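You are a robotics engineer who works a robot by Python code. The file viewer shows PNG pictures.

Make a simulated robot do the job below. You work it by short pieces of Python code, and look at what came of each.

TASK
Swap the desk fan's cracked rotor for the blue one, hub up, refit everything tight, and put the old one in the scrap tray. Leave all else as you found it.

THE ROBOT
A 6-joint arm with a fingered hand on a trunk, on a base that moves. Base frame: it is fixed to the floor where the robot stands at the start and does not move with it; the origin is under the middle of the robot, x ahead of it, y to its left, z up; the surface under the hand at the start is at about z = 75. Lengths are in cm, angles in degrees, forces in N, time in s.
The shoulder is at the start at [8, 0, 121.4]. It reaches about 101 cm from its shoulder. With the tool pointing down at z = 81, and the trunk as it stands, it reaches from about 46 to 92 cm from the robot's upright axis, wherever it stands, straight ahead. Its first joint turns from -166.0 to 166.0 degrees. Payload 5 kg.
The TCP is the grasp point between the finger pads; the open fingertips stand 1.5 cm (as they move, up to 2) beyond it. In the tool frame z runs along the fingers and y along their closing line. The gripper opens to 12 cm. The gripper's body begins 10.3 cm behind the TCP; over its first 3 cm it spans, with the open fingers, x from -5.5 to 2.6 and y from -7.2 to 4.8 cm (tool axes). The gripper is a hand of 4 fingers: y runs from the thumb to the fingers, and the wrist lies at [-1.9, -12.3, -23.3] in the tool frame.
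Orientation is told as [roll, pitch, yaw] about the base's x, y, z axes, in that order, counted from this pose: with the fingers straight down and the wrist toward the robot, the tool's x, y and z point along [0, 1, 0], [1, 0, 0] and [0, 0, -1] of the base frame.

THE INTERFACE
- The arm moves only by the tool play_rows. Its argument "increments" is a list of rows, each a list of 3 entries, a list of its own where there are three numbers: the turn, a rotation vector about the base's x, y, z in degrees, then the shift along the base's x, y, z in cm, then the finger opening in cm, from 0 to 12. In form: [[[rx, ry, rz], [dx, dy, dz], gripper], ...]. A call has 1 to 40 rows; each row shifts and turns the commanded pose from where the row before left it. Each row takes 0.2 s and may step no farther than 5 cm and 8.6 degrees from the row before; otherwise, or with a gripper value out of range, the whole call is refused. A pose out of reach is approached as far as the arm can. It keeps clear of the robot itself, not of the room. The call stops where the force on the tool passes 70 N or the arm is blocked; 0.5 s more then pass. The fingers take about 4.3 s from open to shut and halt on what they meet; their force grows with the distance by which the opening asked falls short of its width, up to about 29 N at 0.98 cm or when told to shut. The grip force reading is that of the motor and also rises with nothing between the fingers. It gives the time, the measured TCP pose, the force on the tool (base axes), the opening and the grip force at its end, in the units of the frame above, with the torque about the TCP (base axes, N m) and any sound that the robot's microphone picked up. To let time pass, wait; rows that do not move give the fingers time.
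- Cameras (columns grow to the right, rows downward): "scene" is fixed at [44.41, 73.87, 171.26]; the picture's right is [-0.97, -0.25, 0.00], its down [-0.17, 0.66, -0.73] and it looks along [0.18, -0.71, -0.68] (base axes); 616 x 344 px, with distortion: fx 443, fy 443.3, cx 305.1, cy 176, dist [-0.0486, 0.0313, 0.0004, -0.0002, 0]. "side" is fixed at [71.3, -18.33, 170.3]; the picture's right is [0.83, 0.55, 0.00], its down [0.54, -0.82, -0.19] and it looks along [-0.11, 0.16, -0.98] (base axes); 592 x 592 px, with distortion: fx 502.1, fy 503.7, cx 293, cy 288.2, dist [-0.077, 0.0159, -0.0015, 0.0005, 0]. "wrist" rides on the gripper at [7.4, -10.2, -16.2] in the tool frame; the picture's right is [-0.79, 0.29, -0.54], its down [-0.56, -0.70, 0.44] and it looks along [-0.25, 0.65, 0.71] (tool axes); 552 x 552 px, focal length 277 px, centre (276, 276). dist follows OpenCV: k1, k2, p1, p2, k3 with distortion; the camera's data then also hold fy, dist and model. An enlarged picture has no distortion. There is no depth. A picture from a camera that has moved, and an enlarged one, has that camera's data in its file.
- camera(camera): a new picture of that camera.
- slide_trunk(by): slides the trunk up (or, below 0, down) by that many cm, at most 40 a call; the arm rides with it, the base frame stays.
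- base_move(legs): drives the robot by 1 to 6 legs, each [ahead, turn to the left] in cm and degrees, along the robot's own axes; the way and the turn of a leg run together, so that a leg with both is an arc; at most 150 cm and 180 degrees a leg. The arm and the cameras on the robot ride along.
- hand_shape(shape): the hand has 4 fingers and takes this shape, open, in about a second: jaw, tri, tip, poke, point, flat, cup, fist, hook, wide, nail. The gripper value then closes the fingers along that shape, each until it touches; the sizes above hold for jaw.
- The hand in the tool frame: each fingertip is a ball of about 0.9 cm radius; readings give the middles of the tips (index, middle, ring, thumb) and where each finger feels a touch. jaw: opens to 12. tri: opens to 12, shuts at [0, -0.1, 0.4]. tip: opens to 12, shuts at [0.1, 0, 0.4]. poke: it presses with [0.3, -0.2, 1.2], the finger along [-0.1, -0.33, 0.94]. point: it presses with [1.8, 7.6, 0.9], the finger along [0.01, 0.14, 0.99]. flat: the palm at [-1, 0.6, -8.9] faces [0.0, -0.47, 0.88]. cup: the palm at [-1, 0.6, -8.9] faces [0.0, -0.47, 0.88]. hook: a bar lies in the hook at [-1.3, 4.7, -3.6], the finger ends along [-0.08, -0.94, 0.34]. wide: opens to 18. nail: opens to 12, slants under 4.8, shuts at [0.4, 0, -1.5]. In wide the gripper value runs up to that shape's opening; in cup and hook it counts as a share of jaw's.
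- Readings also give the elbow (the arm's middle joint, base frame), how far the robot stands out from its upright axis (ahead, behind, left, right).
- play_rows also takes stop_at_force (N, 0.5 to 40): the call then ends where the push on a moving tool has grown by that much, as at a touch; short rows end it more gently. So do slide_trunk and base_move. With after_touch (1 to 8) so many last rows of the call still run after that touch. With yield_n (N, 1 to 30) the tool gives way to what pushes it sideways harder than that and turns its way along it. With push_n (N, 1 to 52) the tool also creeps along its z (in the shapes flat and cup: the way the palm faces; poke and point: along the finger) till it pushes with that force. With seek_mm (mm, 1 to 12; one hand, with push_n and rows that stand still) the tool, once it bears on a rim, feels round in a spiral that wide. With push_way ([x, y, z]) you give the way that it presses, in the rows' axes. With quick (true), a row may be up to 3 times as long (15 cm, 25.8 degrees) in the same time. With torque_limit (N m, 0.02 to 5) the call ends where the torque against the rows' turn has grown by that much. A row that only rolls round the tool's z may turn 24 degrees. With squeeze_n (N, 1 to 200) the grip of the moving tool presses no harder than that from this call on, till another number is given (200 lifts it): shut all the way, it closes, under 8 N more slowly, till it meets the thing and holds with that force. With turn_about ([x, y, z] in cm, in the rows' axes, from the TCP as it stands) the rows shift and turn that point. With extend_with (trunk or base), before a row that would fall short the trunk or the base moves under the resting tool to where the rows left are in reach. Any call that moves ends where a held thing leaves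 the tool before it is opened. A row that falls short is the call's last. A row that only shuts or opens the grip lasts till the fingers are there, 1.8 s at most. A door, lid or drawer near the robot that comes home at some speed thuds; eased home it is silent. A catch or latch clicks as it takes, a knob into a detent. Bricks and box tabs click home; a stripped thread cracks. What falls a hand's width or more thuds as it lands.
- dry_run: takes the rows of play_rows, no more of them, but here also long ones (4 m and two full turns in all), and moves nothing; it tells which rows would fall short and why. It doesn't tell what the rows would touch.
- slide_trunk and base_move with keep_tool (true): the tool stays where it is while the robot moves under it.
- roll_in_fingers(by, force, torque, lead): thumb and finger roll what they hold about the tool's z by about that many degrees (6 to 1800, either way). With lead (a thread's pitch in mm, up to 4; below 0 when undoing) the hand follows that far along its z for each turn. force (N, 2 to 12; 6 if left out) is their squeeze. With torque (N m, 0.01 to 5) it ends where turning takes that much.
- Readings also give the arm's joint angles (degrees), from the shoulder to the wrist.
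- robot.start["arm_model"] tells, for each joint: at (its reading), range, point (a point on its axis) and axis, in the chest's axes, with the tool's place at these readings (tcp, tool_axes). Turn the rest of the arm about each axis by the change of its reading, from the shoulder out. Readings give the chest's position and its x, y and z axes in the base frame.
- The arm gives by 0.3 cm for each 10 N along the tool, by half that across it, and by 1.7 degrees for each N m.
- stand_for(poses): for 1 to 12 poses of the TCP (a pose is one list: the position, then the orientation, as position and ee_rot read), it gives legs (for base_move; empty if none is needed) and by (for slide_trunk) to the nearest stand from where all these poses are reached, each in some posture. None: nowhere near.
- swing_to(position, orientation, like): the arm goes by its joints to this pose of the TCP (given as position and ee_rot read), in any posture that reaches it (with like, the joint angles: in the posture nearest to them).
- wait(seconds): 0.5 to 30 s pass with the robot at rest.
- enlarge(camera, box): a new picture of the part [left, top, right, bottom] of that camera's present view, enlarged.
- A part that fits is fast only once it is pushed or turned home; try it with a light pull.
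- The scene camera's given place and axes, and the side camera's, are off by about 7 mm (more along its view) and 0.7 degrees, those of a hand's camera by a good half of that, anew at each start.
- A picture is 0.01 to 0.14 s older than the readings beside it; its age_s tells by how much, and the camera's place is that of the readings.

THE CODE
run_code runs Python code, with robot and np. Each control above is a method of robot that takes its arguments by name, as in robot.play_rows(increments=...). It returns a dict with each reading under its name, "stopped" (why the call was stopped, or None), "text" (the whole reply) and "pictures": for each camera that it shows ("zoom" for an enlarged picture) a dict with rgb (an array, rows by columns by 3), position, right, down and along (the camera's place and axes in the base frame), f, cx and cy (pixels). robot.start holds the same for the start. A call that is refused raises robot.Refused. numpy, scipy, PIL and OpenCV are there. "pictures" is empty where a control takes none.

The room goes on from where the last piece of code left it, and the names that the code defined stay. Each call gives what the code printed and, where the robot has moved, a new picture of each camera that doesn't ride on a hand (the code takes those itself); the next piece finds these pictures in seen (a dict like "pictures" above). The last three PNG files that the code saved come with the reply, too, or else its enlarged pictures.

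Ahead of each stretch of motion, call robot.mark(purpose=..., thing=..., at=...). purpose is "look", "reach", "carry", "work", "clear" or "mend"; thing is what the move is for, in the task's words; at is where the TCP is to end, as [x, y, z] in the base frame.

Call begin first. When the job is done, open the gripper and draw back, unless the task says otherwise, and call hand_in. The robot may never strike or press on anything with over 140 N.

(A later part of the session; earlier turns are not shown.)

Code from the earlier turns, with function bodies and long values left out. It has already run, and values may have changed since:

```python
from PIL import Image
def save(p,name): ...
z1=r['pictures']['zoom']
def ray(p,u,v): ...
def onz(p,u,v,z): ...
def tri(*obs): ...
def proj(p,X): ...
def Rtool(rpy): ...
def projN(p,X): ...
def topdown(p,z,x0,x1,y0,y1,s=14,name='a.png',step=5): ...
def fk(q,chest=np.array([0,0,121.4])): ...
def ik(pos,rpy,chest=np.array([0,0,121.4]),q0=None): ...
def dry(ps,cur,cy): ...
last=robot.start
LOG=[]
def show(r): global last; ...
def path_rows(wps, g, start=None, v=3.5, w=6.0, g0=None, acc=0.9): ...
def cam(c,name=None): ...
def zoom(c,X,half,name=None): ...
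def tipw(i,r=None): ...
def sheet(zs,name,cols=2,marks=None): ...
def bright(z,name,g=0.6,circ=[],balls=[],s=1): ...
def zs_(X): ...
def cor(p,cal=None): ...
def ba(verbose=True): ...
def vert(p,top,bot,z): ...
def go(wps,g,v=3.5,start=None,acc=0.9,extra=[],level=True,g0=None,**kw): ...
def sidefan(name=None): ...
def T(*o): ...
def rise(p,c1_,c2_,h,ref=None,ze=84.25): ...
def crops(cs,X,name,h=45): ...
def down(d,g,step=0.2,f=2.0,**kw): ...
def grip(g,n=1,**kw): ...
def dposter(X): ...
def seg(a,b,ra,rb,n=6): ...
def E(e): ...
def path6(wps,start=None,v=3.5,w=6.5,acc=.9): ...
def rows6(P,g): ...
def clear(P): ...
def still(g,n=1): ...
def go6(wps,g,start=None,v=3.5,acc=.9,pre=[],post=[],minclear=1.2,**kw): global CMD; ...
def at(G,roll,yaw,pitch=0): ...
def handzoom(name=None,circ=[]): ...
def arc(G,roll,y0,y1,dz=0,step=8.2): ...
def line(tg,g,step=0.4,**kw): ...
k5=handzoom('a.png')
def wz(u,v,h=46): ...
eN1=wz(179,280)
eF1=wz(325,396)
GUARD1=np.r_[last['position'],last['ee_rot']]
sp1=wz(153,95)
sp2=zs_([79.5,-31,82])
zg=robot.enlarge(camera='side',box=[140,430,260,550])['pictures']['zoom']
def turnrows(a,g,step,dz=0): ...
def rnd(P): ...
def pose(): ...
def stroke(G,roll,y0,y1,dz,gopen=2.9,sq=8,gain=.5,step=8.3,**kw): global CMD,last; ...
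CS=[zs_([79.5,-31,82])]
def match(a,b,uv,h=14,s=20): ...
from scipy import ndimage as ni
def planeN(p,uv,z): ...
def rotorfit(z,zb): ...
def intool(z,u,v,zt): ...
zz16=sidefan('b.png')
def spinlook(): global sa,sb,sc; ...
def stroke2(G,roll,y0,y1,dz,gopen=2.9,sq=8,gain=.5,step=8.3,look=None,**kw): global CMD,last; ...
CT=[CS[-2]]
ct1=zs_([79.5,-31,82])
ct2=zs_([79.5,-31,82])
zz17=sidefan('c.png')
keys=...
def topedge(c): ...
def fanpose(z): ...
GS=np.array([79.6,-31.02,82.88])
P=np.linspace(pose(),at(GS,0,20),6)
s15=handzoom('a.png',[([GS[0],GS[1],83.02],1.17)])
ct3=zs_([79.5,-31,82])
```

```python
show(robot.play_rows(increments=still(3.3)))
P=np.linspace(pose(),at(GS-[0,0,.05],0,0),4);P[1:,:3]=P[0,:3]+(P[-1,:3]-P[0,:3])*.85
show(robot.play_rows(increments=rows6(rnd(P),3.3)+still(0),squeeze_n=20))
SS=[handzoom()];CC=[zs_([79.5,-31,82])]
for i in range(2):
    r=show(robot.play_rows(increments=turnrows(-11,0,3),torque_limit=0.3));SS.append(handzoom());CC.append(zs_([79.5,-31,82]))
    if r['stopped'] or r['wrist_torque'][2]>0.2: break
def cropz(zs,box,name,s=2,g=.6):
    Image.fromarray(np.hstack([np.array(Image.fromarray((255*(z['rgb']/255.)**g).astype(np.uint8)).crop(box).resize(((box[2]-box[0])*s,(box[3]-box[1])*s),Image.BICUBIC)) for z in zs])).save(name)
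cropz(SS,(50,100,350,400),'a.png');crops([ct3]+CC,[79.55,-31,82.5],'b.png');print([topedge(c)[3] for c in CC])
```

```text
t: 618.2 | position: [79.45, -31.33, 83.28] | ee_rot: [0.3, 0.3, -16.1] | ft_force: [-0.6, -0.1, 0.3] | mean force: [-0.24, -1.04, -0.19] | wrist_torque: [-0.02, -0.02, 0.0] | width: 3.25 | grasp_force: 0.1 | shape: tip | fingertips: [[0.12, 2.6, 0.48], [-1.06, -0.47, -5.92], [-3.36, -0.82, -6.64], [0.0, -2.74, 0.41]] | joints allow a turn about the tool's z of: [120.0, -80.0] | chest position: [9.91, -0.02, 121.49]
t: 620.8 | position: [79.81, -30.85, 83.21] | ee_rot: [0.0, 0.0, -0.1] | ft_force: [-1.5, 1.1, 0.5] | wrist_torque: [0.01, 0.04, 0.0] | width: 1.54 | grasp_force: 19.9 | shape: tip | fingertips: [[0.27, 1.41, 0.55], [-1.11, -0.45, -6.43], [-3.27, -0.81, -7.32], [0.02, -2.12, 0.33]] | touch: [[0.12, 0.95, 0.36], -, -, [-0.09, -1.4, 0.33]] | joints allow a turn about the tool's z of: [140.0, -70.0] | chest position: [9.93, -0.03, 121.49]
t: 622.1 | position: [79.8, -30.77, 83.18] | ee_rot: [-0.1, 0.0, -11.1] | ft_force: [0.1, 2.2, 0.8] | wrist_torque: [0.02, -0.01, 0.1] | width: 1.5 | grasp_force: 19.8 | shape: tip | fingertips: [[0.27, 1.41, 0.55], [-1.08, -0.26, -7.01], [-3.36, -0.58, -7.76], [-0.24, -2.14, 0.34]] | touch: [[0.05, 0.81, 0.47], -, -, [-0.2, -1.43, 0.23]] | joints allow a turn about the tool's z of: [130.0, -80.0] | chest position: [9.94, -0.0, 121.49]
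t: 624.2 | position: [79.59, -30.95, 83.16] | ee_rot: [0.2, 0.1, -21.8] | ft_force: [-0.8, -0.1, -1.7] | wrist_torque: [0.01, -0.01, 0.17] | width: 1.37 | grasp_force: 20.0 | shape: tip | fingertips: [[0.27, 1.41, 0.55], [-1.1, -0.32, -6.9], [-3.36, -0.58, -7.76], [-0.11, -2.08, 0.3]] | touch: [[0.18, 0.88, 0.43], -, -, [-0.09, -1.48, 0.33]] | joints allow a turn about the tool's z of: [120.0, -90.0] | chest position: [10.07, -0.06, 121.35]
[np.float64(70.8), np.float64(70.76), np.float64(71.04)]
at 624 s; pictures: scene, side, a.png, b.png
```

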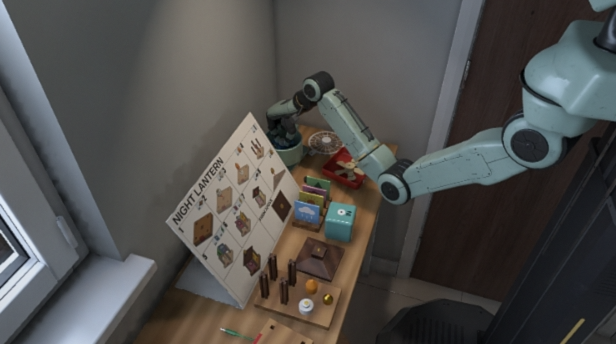

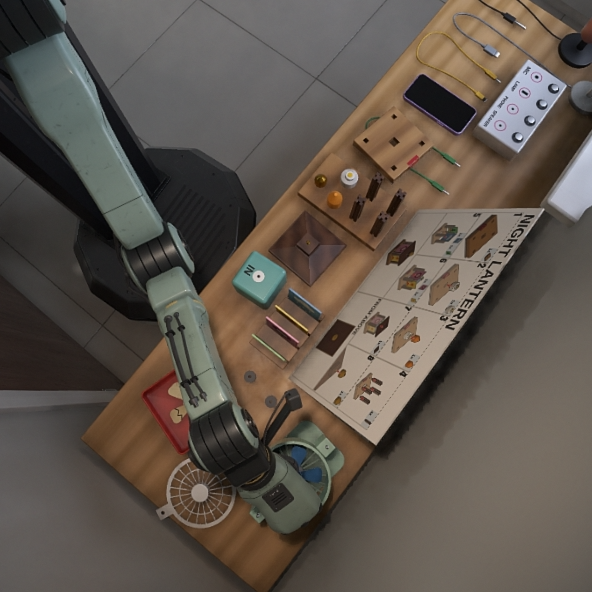

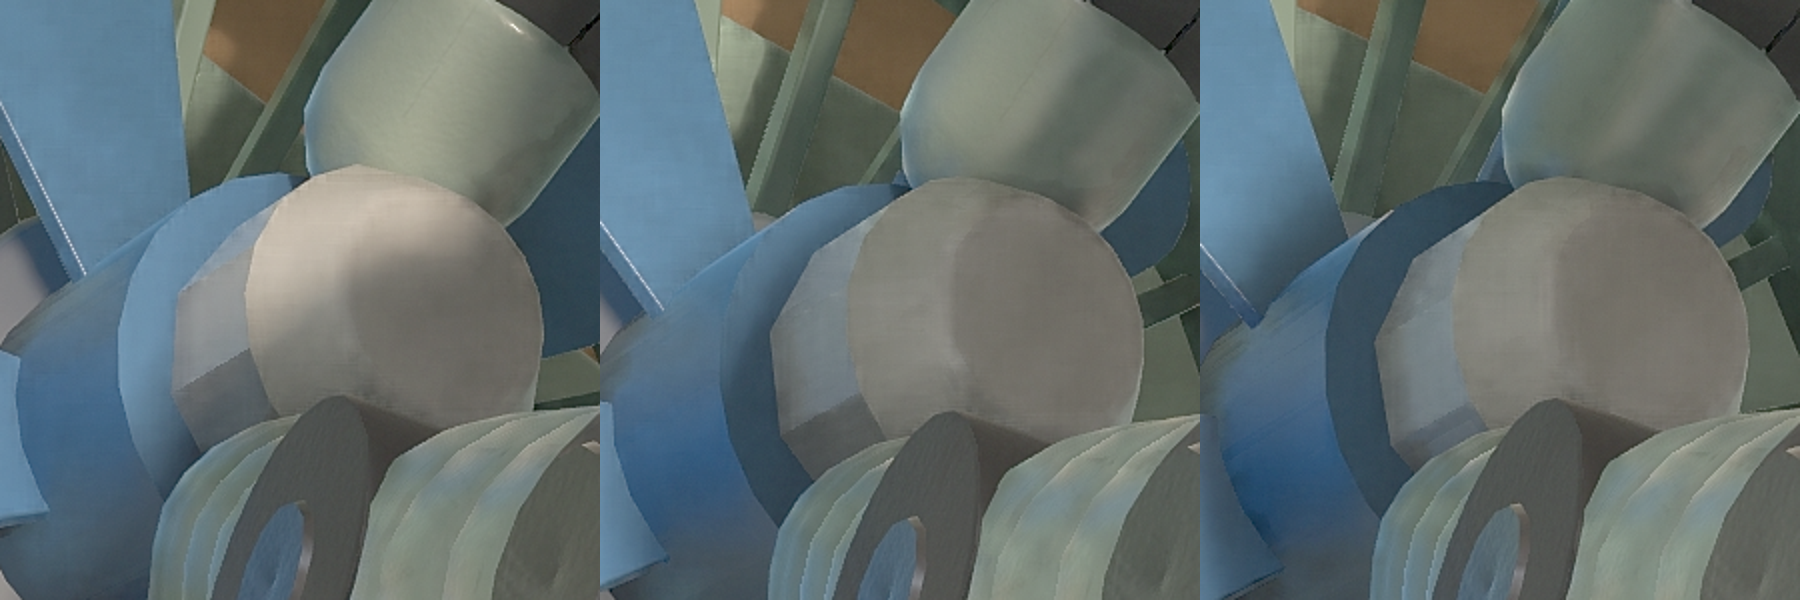

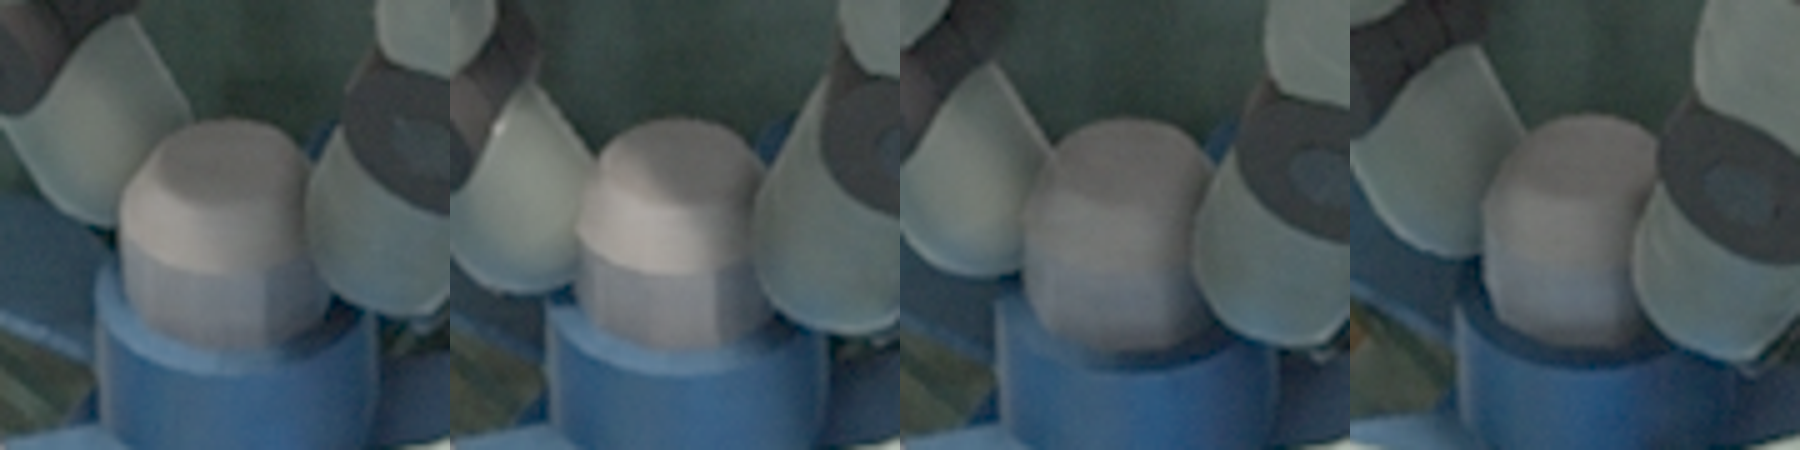

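```python
KG=(onz(cor(zg),486,194,75.55)+onz(cor(zg),119.5,403.5,75.55))/2;print(KG,GUARD1,onz(cor(zg),486,194,75.55),onz(cor(zg),119.5,403.5,75.55))
zz18=sidefan('c.png')
robot.mark(purpose='clear',thing="rotor's spinner nut",at=[79.6,-31,87])
show(robot.play_rows(increments=still(3.3)))
zz18=sidefan('c.png')
```

```text
[ 67.47 -43.08  75.55] [ 67.57 -43.08  77.     0.1    0.2  -19.7 ] [ 71.09 -36.13  75.55] [ 63.85 -50.03  75.55]
t: 627.3 | position: [79.75, -30.74, 83.28] | ee_rot: [0.2, -0.1, -22.1] | ft_force: [-0.5, 0.2, 0.3] | mean force: [-0.03, -0.07, -1.19] | wrist_torque: [0.03, -0.01, 0.0] | width: 3.2 | grasp_force: 0.1 | shape: tip | fingertips: [[0.18, 2.57, 0.47], [-1.1, -0.4, -5.56], [-3.31, -0.9, -6.5], [0.03, -2.67, 0.33]] | joints allow a turn about the tool's z of: [120.0, -90.0] | chest position: [10.02, 0.01, 121.45]
at 627 s; pictures: scene, side, c.png
```

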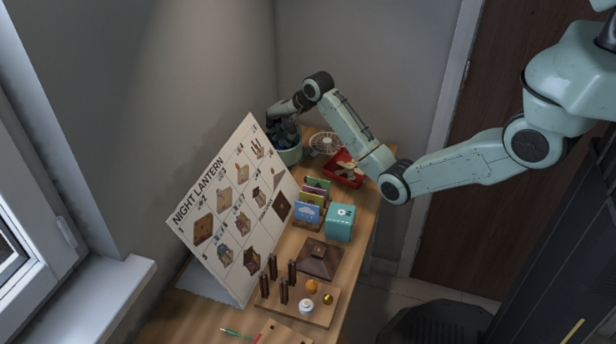

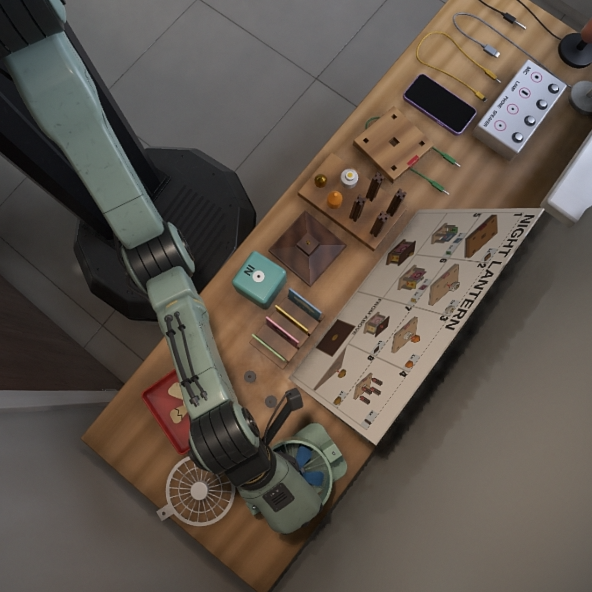

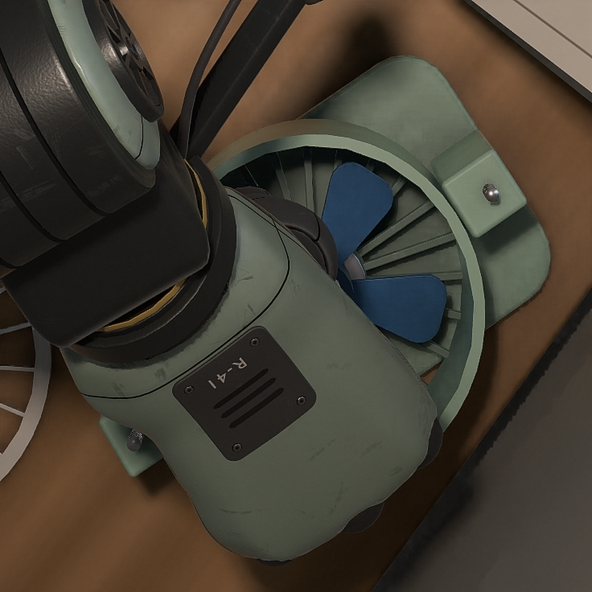

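```python
def studs(z,a,b):
    n=onz(cor(z),*a,85.24);f=onz(cor(z),*b,85.24);d=n-f;ang=np.degrees(np.arctan2(d[1],d[0]));print(n,f,(n+f)/2,ang,np.linalg.norm(d));return n,f,(n+f)/2,ang
studs(z1,(432.5,153.5),(165,513));n_,f_,c_,a_=studs(zz18,(492,194),(134.5,441))
robot.mark(purpose='mend',thing="desk fan",at=[79.5,-31,83.0])
line([c_[0],c_[1],83.0,0,0,-22],5.6,step=.15,post=still(5.6))
g=5.6
while g<9:
    t=last.get('touch')
    if t and (t[0] is not None or t[3] is not None): break
    g+=.6;grip(g)
w12=cam('wrist','a.png');c20=zs_([79.5,-31,84]);bright(c20,'b.png',s=2);print(g)
```

```text
[ 79.95 -23.4   85.24] [ 78.71 -39.19  85.24] [ 79.33 -31.29  85.24] 85.51596253175039 15.837844785959215
[ 82.57 -23.38  85.24] [ 76.41 -37.79  85.24] [ 79.49 -30.59  85.24] 66.86408571823803 15.672321072109895
t: 628.5 | position: [79.37, -30.72, 83.04] | ee_rot: [-0.2, 0.3, -22.2] | ft_force: [-1.0, -0.3, 0.1] | wrist_torque: [0.0, 0.0, 0.02] | width: 5.53 | grasp_force: 0.0 | shape: tip | fingertips: [[-0.02, 3.64, 0.43], [-1.16, -0.42, -5.59], [-3.31, -0.9, -6.5], [-0.03, -3.72, 0.33]] | joints allow a turn about the tool's z of: [120.0, -90.0] | chest position: [10.02, 0.01, 121.45]
t: 629.0 | position: [79.37, -30.72, 83.05] | ee_rot: [-0.2, 0.3, -22.2] | ft_force: [-0.3, -0.6, 0.0] | mean force: [-0.09, 0.06, 0.03] | wrist_torque: [-0.02, 0.01, 0.01] | width: 5.99 | grasp_force: 0.1 | shape: tip | fingertips: [[-0.01, 3.89, 0.35], [-1.16, -0.42, -5.59], [-3.31, -0.9, -6.5], [-0.04, -4.12, 0.39]] | joints allow a turn about the tool's z of: [120.0, -90.0] | chest position: [10.02, 0.01, 121.45]
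t: 629.6 | position: [79.37, -30.72, 83.05] | ee_rot: [-0.2, 0.3, -22.2] | ft_force: [0.3, 0.3, 0.3] | mean force: [0.35, -0.13, 0.08] | wrist_torque: [0.0, 0.0, -0.01] | width: 6.67 | grasp_force: 0.1 | shape: tip | fingertips: [[0.03, 4.28, 0.4], [-1.16, -0.42, -5.59], [-3.31, -0.9, -6.5], [-0.01, -4.4, 0.42]] | joints allow a turn about the tool's z of: [120.0, -90.0] | chest position: [10.02, 0.01, 121.45]
t: 630.5 | position: [79.42, -30.74, 83.04] | ee_rot: [-0.2, 0.3, -22.2] | ft_force: [2.8, -0.8, 0.2] | mean force: [1.24, -0.39, -0.01] | wrist_torque: [0.03, 0.01, 0.02] | width: 7.15 | grasp_force: 0.1 | shape: tip | fingertips: [[-0.01, 4.65, 0.48], [-1.16, -0.42, -5.59], [-3.31, -0.9, -6.5], [0.07, -4.54, 0.37]] | touch: [[0.3, 5.9, -0.88], -, -, [-0.25, -5.83, -0.88]] | joints allow a turn about the tool's z of: [120.0, -90.0] | chest position: [10.04, -0.0, 121.45]
7.399999999999999
at 631 s; pictures: scene, side, a.png, b.png
```

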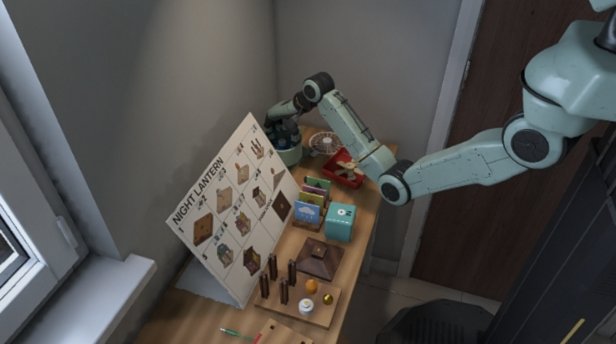

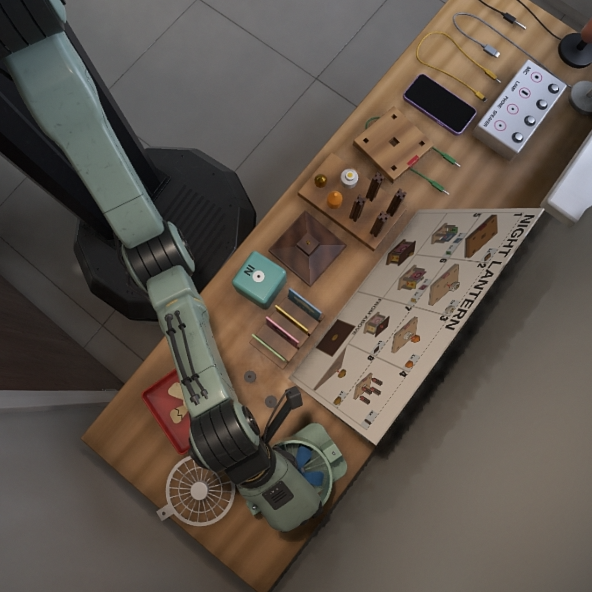

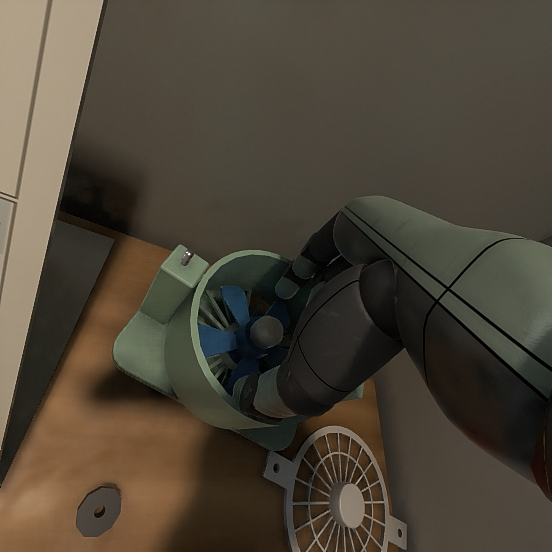

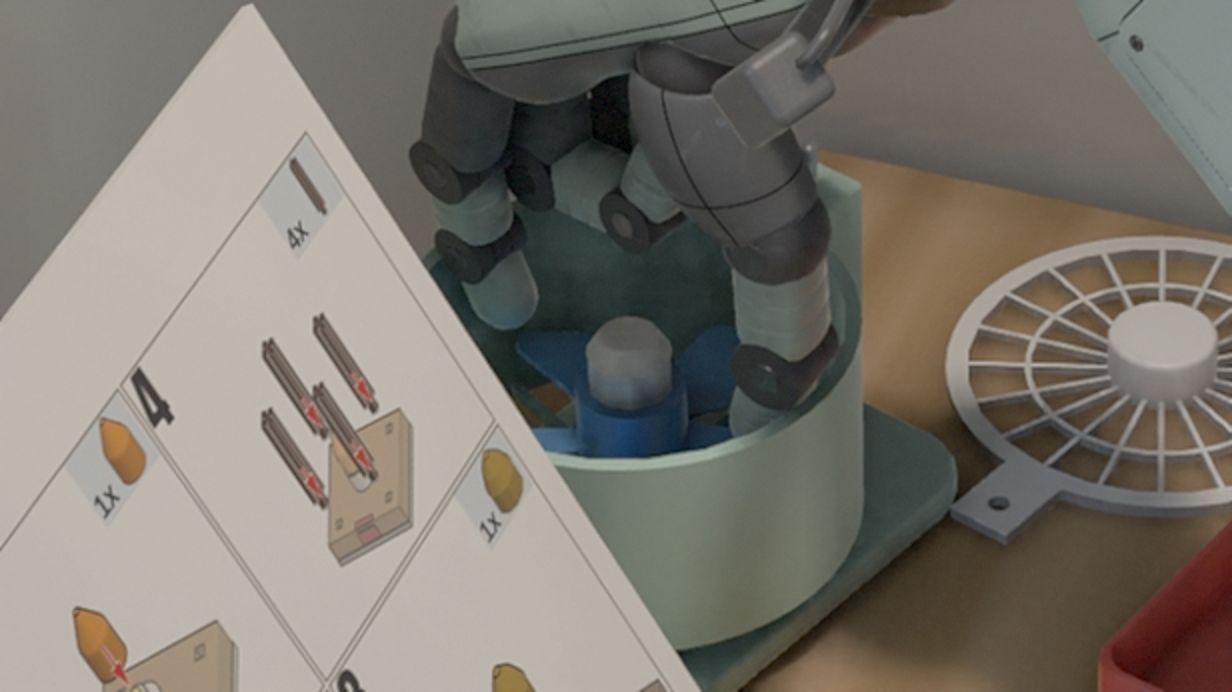

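```python
r=show(robot.play_rows(increments=still(8.3)+[[[0,0,2.8],[-.02,-.1,0],8.3]]*7,stop_at_force=15))
zz19=sidefan('a.png')
```

```text
t: 633.2 | position: [79.47, -31.39, 83.34] | ee_rot: [0.0, -0.2, -2.9] | ft_force: [1.2, 4.4, 4.8] | wrist_torque: [0.01, 0.05, -0.51] | width: 8.04 | grasp_force: 0.2 | shape: tip | fingertips: [[0.02, 4.67, 0.46], [-1.23, -0.4, -5.54], [-3.33, -0.84, -6.51], [0.43, -4.76, 0.41]] | touch: [[-0.02, 5.79, -0.64], -, -, [0.11, -6.01, -0.69]] | joints allow a turn about the tool's z of: [140.0, -70.0] | chest position: [9.91, 0.18, 121.41]
at 633 s; pictures: scene, side, a.png
```

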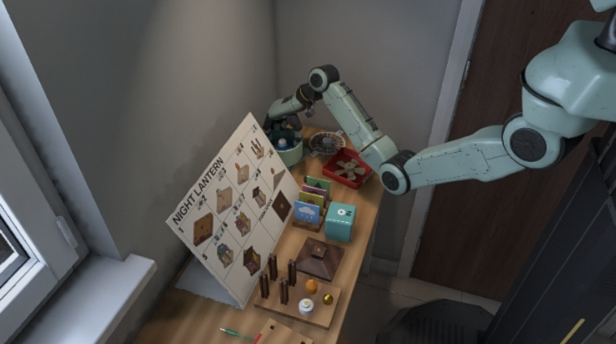

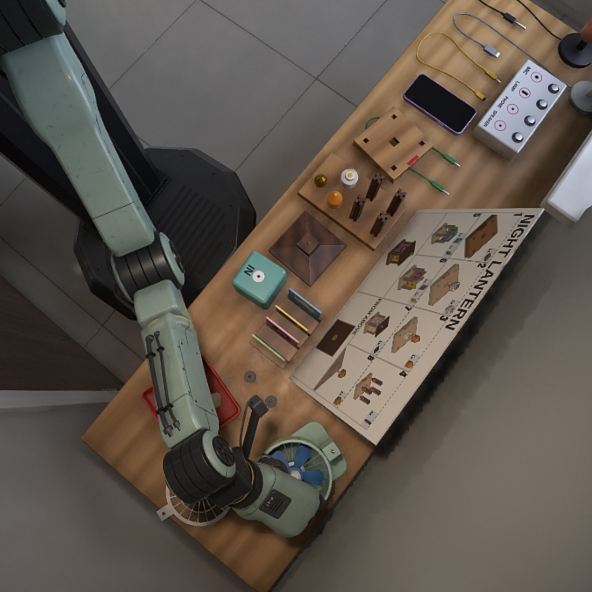

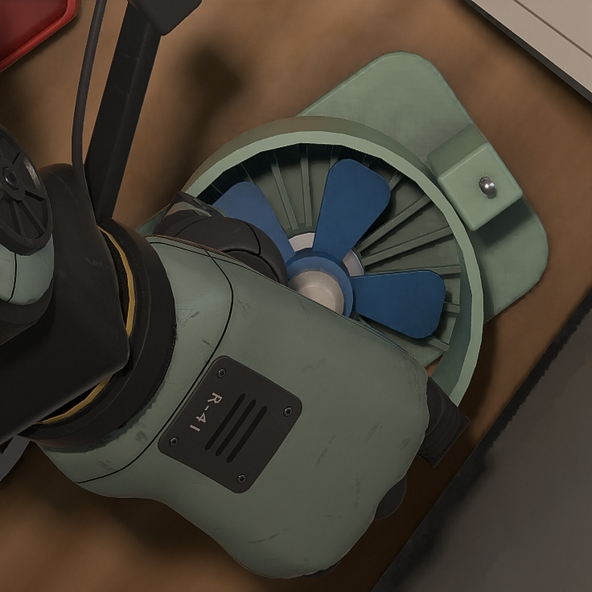

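```python
show(robot.play_rows(increments=still(6.3)))
s=pose();P=np.linspace(s,[79.42,-30.62,82.5,0,0,-3],4)
r=show(robot.play_rows(increments=rows6(rnd(P),6.3)+still(8.6)+[[[0,0,0],[0,0,.15],8.6]]*2+still(8.6,2)))
c20=zs_([79.5,-31,84]);bright(c20,'b.png',s=2)
```

```text
t: 634.5 | position: [79.39, -31.52, 83.08] | ee_rot: [-0.1, 0.0, -2.4] | ft_force: [-0.5, 0.1, -0.1] | mean force: [0.62, 1.28, 1.59] | wrist_torque: [0.03, -0.02, 0.0] | width: 6.07 | grasp_force: 0.1 | shape: tip | fingertips: [[0.0, 3.99, 0.39], [-1.23, -0.41, -5.61], [-3.23, -0.8, -6.58], [0.05, -3.95, 0.39]] | joints allow a turn about the tool's z of: [140.0, -70.0] | chest position: [9.94, 0.13, 121.4]
t: 637.4 | position: [79.24, -30.44, 83.04] | ee_rot: [-0.1, 0.8, -3.0] | ft_force: [-1.7, 1.2, 2.0] | mean force: [2.28, 0.5, 0.83] | wrist_torque: [0.03, 0.65, -0.01] | width: 8.49 | grasp_force: 0.1 | shape: tip | fingertips: [[0.05, 4.78, 0.56], [-1.23, -0.41, -5.61], [-3.32, -0.74, -6.56], [0.03, -4.22, 0.3]] | touch: [[0.13, 5.98, -1.38], -, -, [0.01, -5.88, -1.01]] | joints allow a turn about the tool's z of: [140.0, -70.0] | chest position: [9.9, 0.16, 121.41]
at 637 s; pictures: scene, side, b.png
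```

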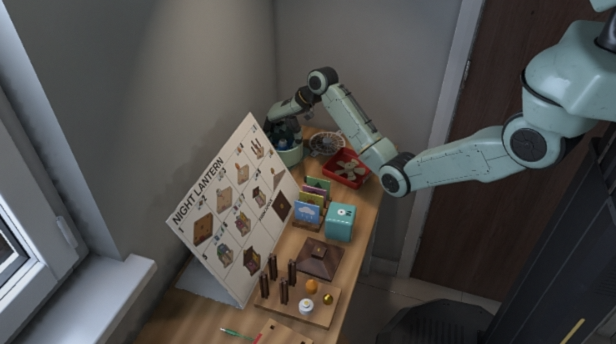

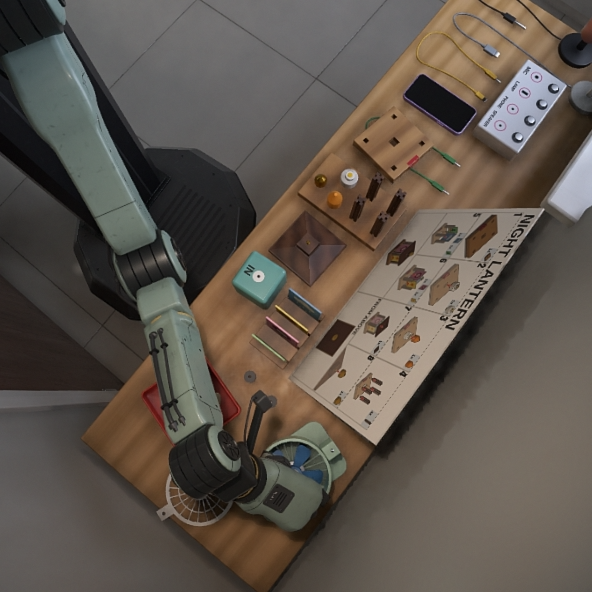

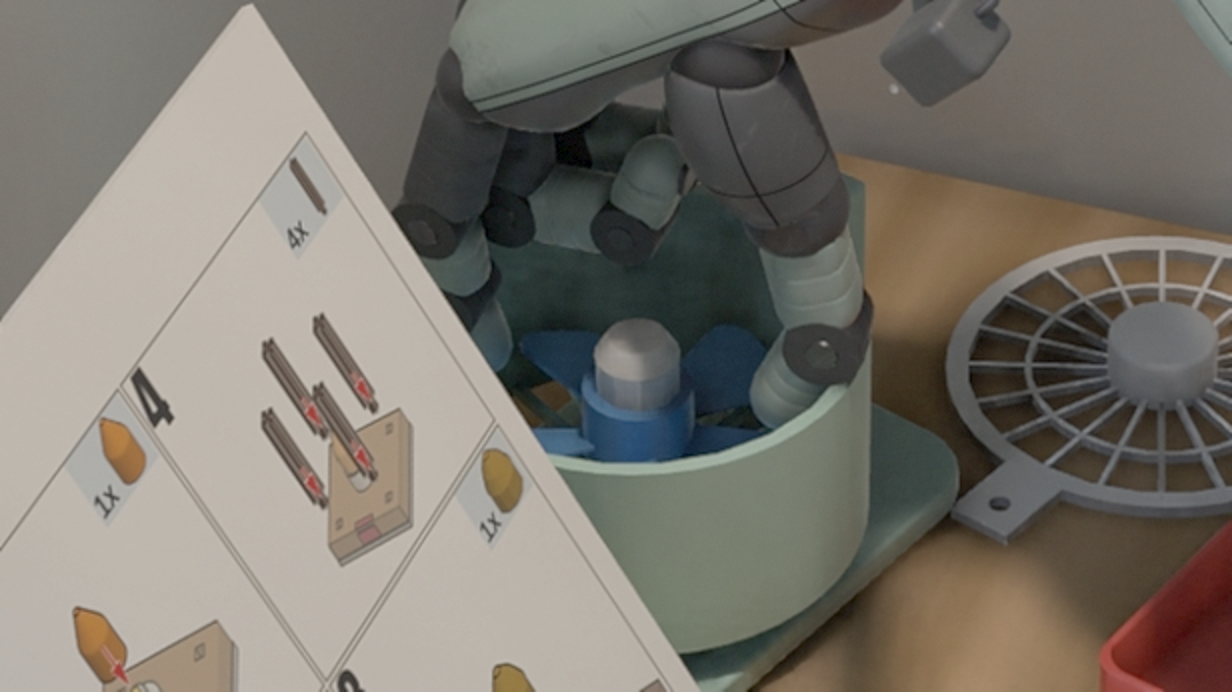

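```python
r=show(robot.play_rows(increments=[[[0,0,2.6],[.03,-.09,.1],8.6]]*3+[[[0,0,2.6],[0,-.09,0],8.6]]*5,stop_at_force=15))
zz19=sidefan('a.png');c20=zs_([79.5,-31,84]);bright(c20,'b.png',s=2)
```

```text
t: 639.6 | position: [79.46, -31.18, 83.82] | ee_rot: [-0.2, 1.0, 16.3] | ft_force: [-2.1, 2.7, 10.5] | wrist_torque: [-0.13, 0.79, -0.81] | width: 8.72 | grasp_force: 0.1 | shape: tip | fingertips: [[0.12, 5.45, 0.54], [-1.23, -0.41, -5.61], [-3.32, -0.74, -6.56], [0.97, -4.2, 0.09]] | touch: [[0.19, 6.42, -0.37], -, -, [0.77, -5.45, -0.15]] | joints allow a turn about the tool's z of: [160.0, -50.0] | chest position: [9.88, 0.06, 121.47]
at 640 s; pictures: scene, side, a.png, b.png
```

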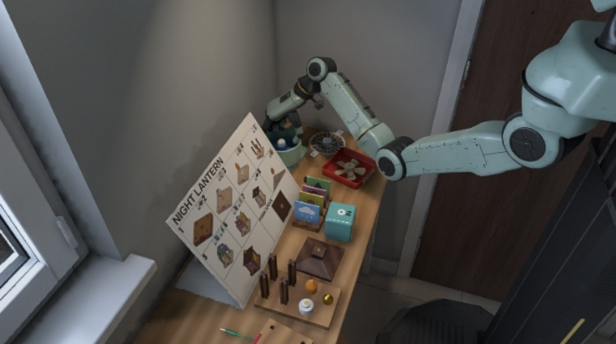

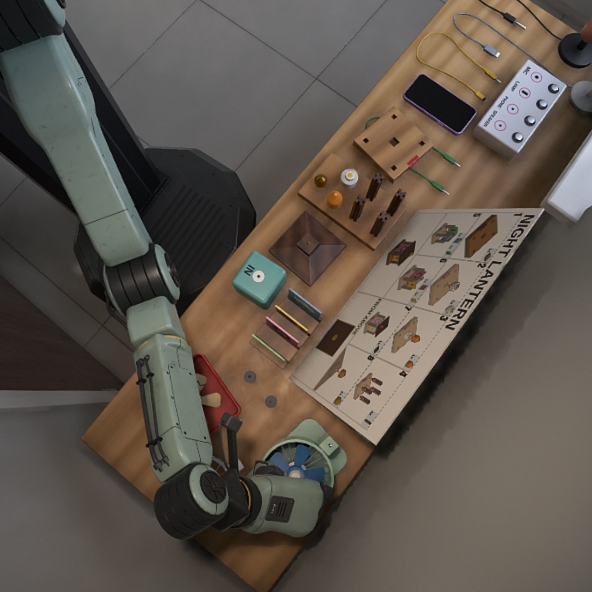

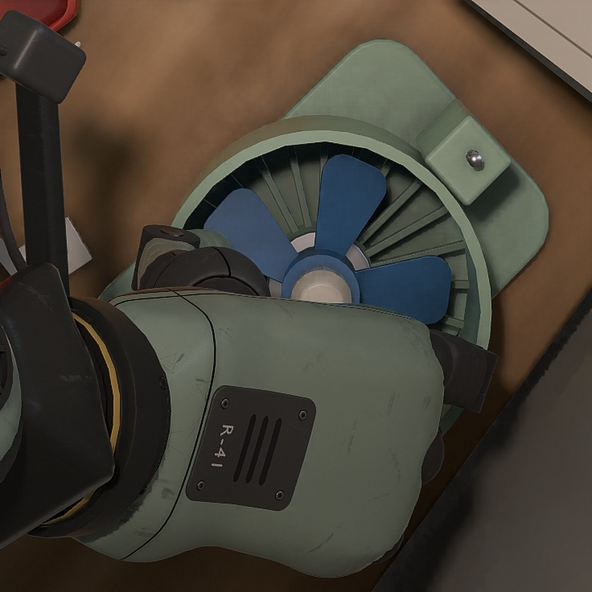

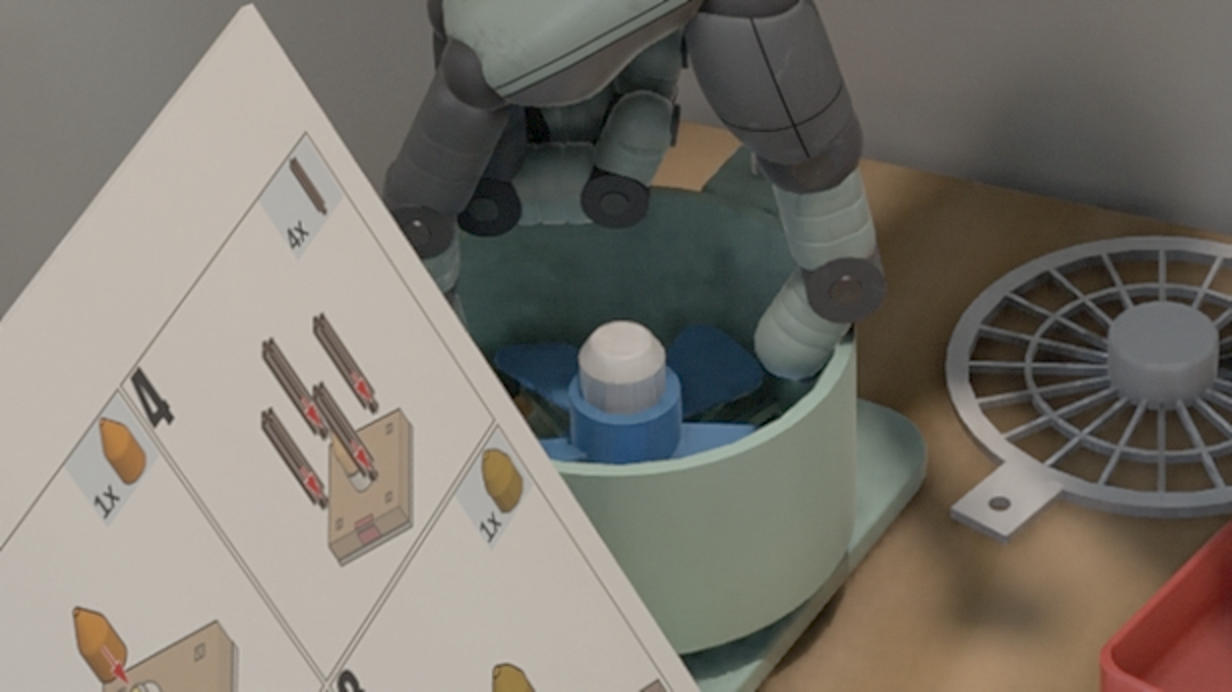

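```python
robot.mark(purpose='clear',thing="desk fan",at=[79.4,-31.2,87])
show(robot.play_rows(increments=still(5.5)))
KGn=onz(cor(c20),581.5,165,76.85);print(KGn)
robot.mark(purpose='reach',thing="fan guard",at=[KGn[0],KGn[1],77.05])
p=pose()
go6([[p[0],p[1],86.2,0,0,15],[76.5,-34,88.5,0,0,4],[69.5,-41,87.5,0,0,-16],[KGn[0],KGn[1],82.5,0,0,-19],[KGn[0],KGn[1],79.2,0,0,-19]],4.6)
k6=handzoom('a.png',[(KGn,1.62)]);zz20=sidefan('b.png');w13=cam('wrist','c.png');c21=zs_([79.5,-31,82]);print(topedge(c21))
```

```text
t: 641.1 | position: [79.43, -31.24, 83.11] | ee_rot: [0.0, 0.0, 17.8] | ft_force: [0.3, -0.2, 0.2] | mean force: [0.05, 1.05, 2.73] | wrist_torque: [-0.02, -0.01, 0.0] | width: 5.25 | grasp_force: 0.0 | shape: tip | fingertips: [[-0.02, 3.79, 0.52], [-1.23, -0.41, -5.61], [-3.32, -0.74, -6.56], [-0.01, -3.66, 0.35]] | joints allow a turn about the tool's z of: [160.0, -50.0] | chest position: [9.89, -0.06, 121.45]
[ 67.3  -42.75  76.85]
t: 643.8 | position: [67.26, -42.71, 79.24] | ee_rot: [-0.3, 0.0, -19.0] | ft_force: [0.0, 0.4, 0.5] | wrist_torque: [0.04, 0.02, 0.02] | width: 4.62 | grasp_force: 0.0 | shape: tip | fingertips: [[-0.09, 3.16, 0.51], [-1.13, -0.44, -5.53], [-3.25, -0.81, -6.61], [-0.02, -3.33, 0.39]] | joints allow a turn about the tool's z of: [120.0, -90.0] | chest position: [9.88, -0.07, 121.45]
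(np.float64(131.14), np.float64(185.24), np.float64(196.21), np.float64(65.07))
at 644 s; pictures: scene, side, a.png, b.png, c.png
```

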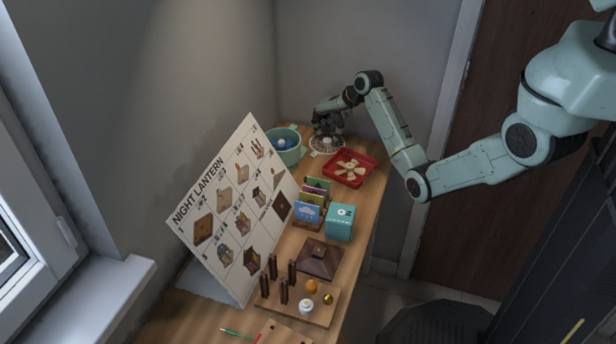

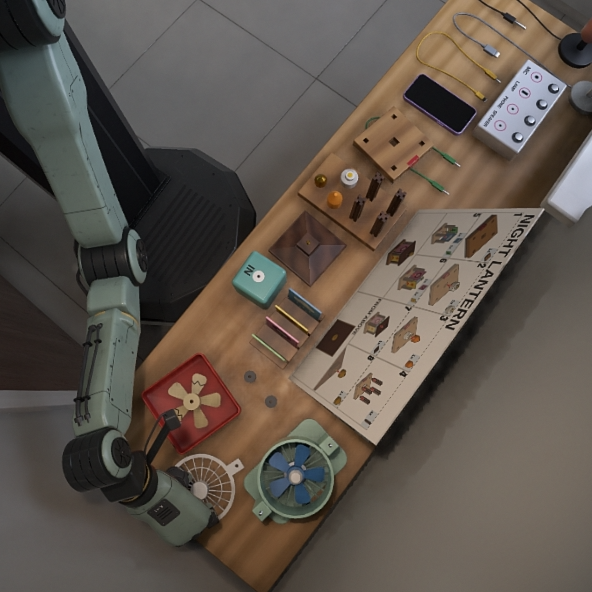

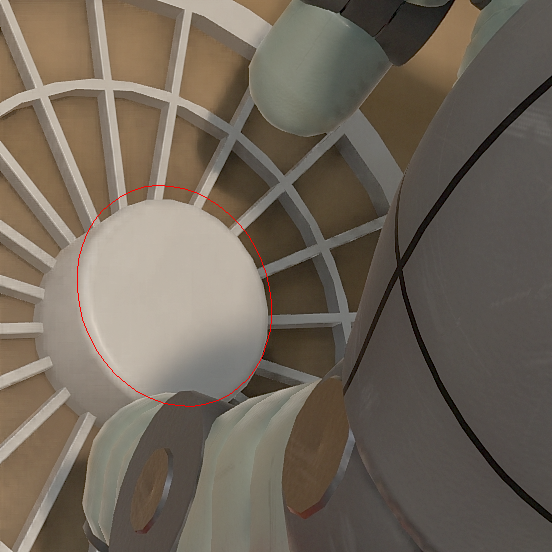

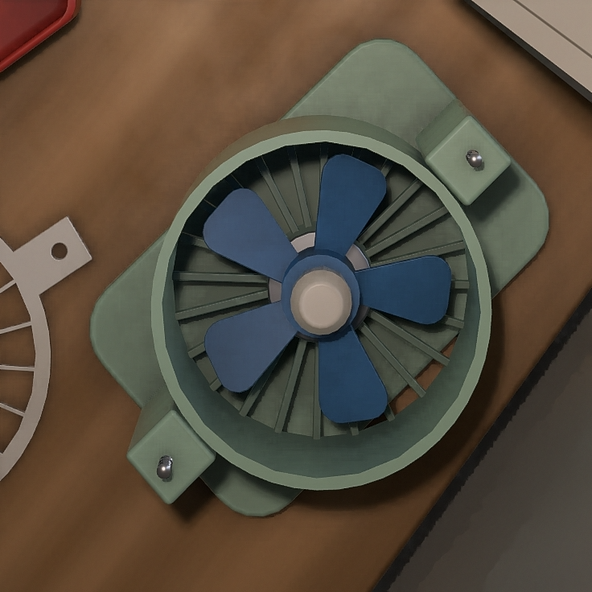

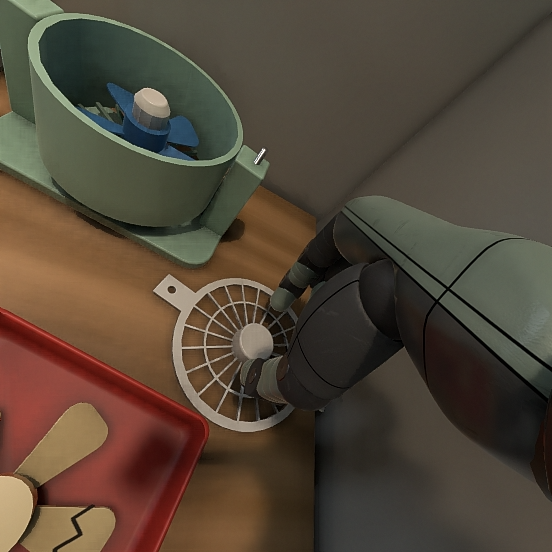

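```python
STN,STF,FC,FA=studs(zz20,(476,160.5),(165,468.5))
sp10=zoom('wrist',[FC[0],FC[1],82.6],46);sheet([sp1,sp10],'a.png')
hN=onz(cor(zz20),59.5,251,75.55);kc=onz(cor(k6),177,305,76.85);print(hN,kc,np.degrees(np.arctan2(*(hN-kc)[1::-1])),np.linalg.norm((hN-kc)[:2]))
zg2=robot.enlarge(camera='side',box=[140,430,260,550])['pictures']['zoom'];zg2['cam']='side';bright(cor(zg2),'b.png',circ=[([kc[0],kc[1],75.55],6.35),([kc[0],kc[1],75.55],4.0)])
```

```text
[ 81.43 -22.71  85.24] [ 77.86 -37.95  85.24] [ 79.65 -30.33  85.24] 76.81883232560313 15.651584133826328
[ 70.31 -35.68  75.55] [ 67.12 -42.75  76.85] 65.70834313996923 7.761240849039615
at 644 s; pictures: a.png, b.png
```

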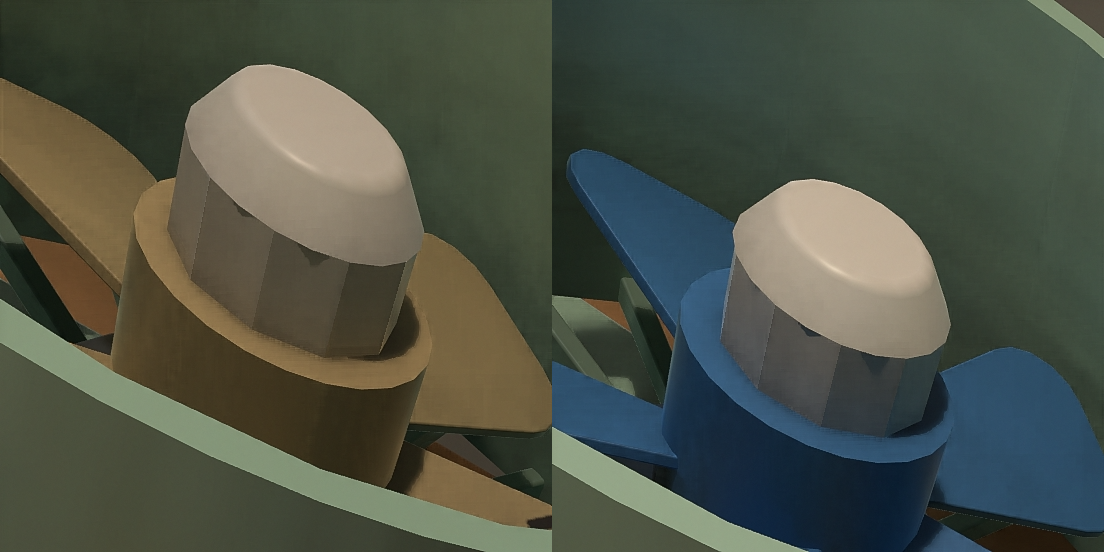

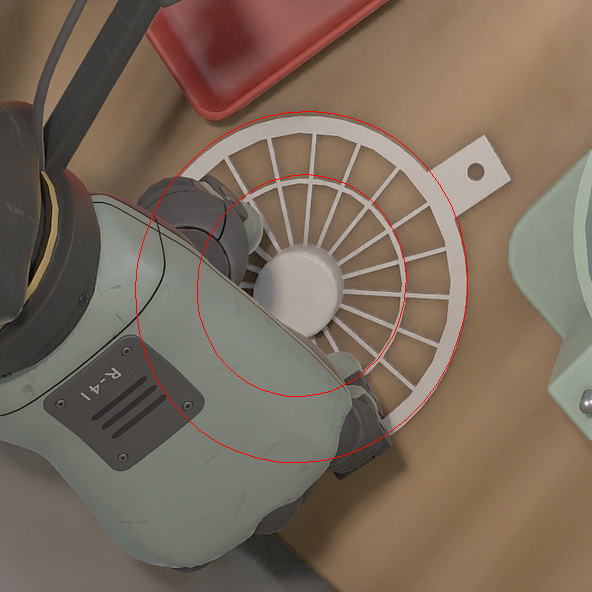

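```python
line([67.26,-42.95,77.05,0,0,-15],4.2,step=.4,stop_at_force=2.5)
grip(0,squeeze_n=10)
k7=handzoom();eN2=wz(179,280);eF2=wz(325,396);sheet([k5,eN1,eF1,k7,eN2,eF2],'a.png',cols=3)
```

```text
t: 645.4 | position: [67.25, -43.1, 77.06] | ee_rot: [-0.1, 0.3, -15.2] | ft_force: [0.7, -0.5, -0.5] | wrist_torque: [0.01, 0.03, 0.03] | width: 4.29 | grasp_force: 0.0 | shape: tip | fingertips: [[0.1, 2.94, 0.51], [-1.17, -0.46, -5.61], [-3.25, -0.68, -6.51], [0.03, -3.13, 0.32]] | joints allow a turn about the tool's z of: [150.0, -80.0] | chest position: [9.88, -0.07, 121.45]
t: 647.1 | position: [67.25, -43.08, 77.05] | ee_rot: [-0.1, 0.3, -15.3] | ft_force: [-0.4, 1.0, -0.9] | mean force: [0.29, 0.03, 0.22] | wrist_torque: [0.02, 0.02, -0.04] | width: 2.76 | grasp_force: 10.2 | shape: tip | fingertips: [[0.12, 1.95, 0.36], [-1.06, -0.46, -6.37], [-3.33, -0.81, -7.16], [0.03, -2.43, 0.2]] | touch: [[0.18, 1.41, 0.52], -, -, [0.0, -1.61, 0.27]] | joints allow a turn about the tool's z of: [150.0, -80.0] | chest position: [9.89, -0.07, 121.45]
at 647 s; pictures: scene, side, a.png
```

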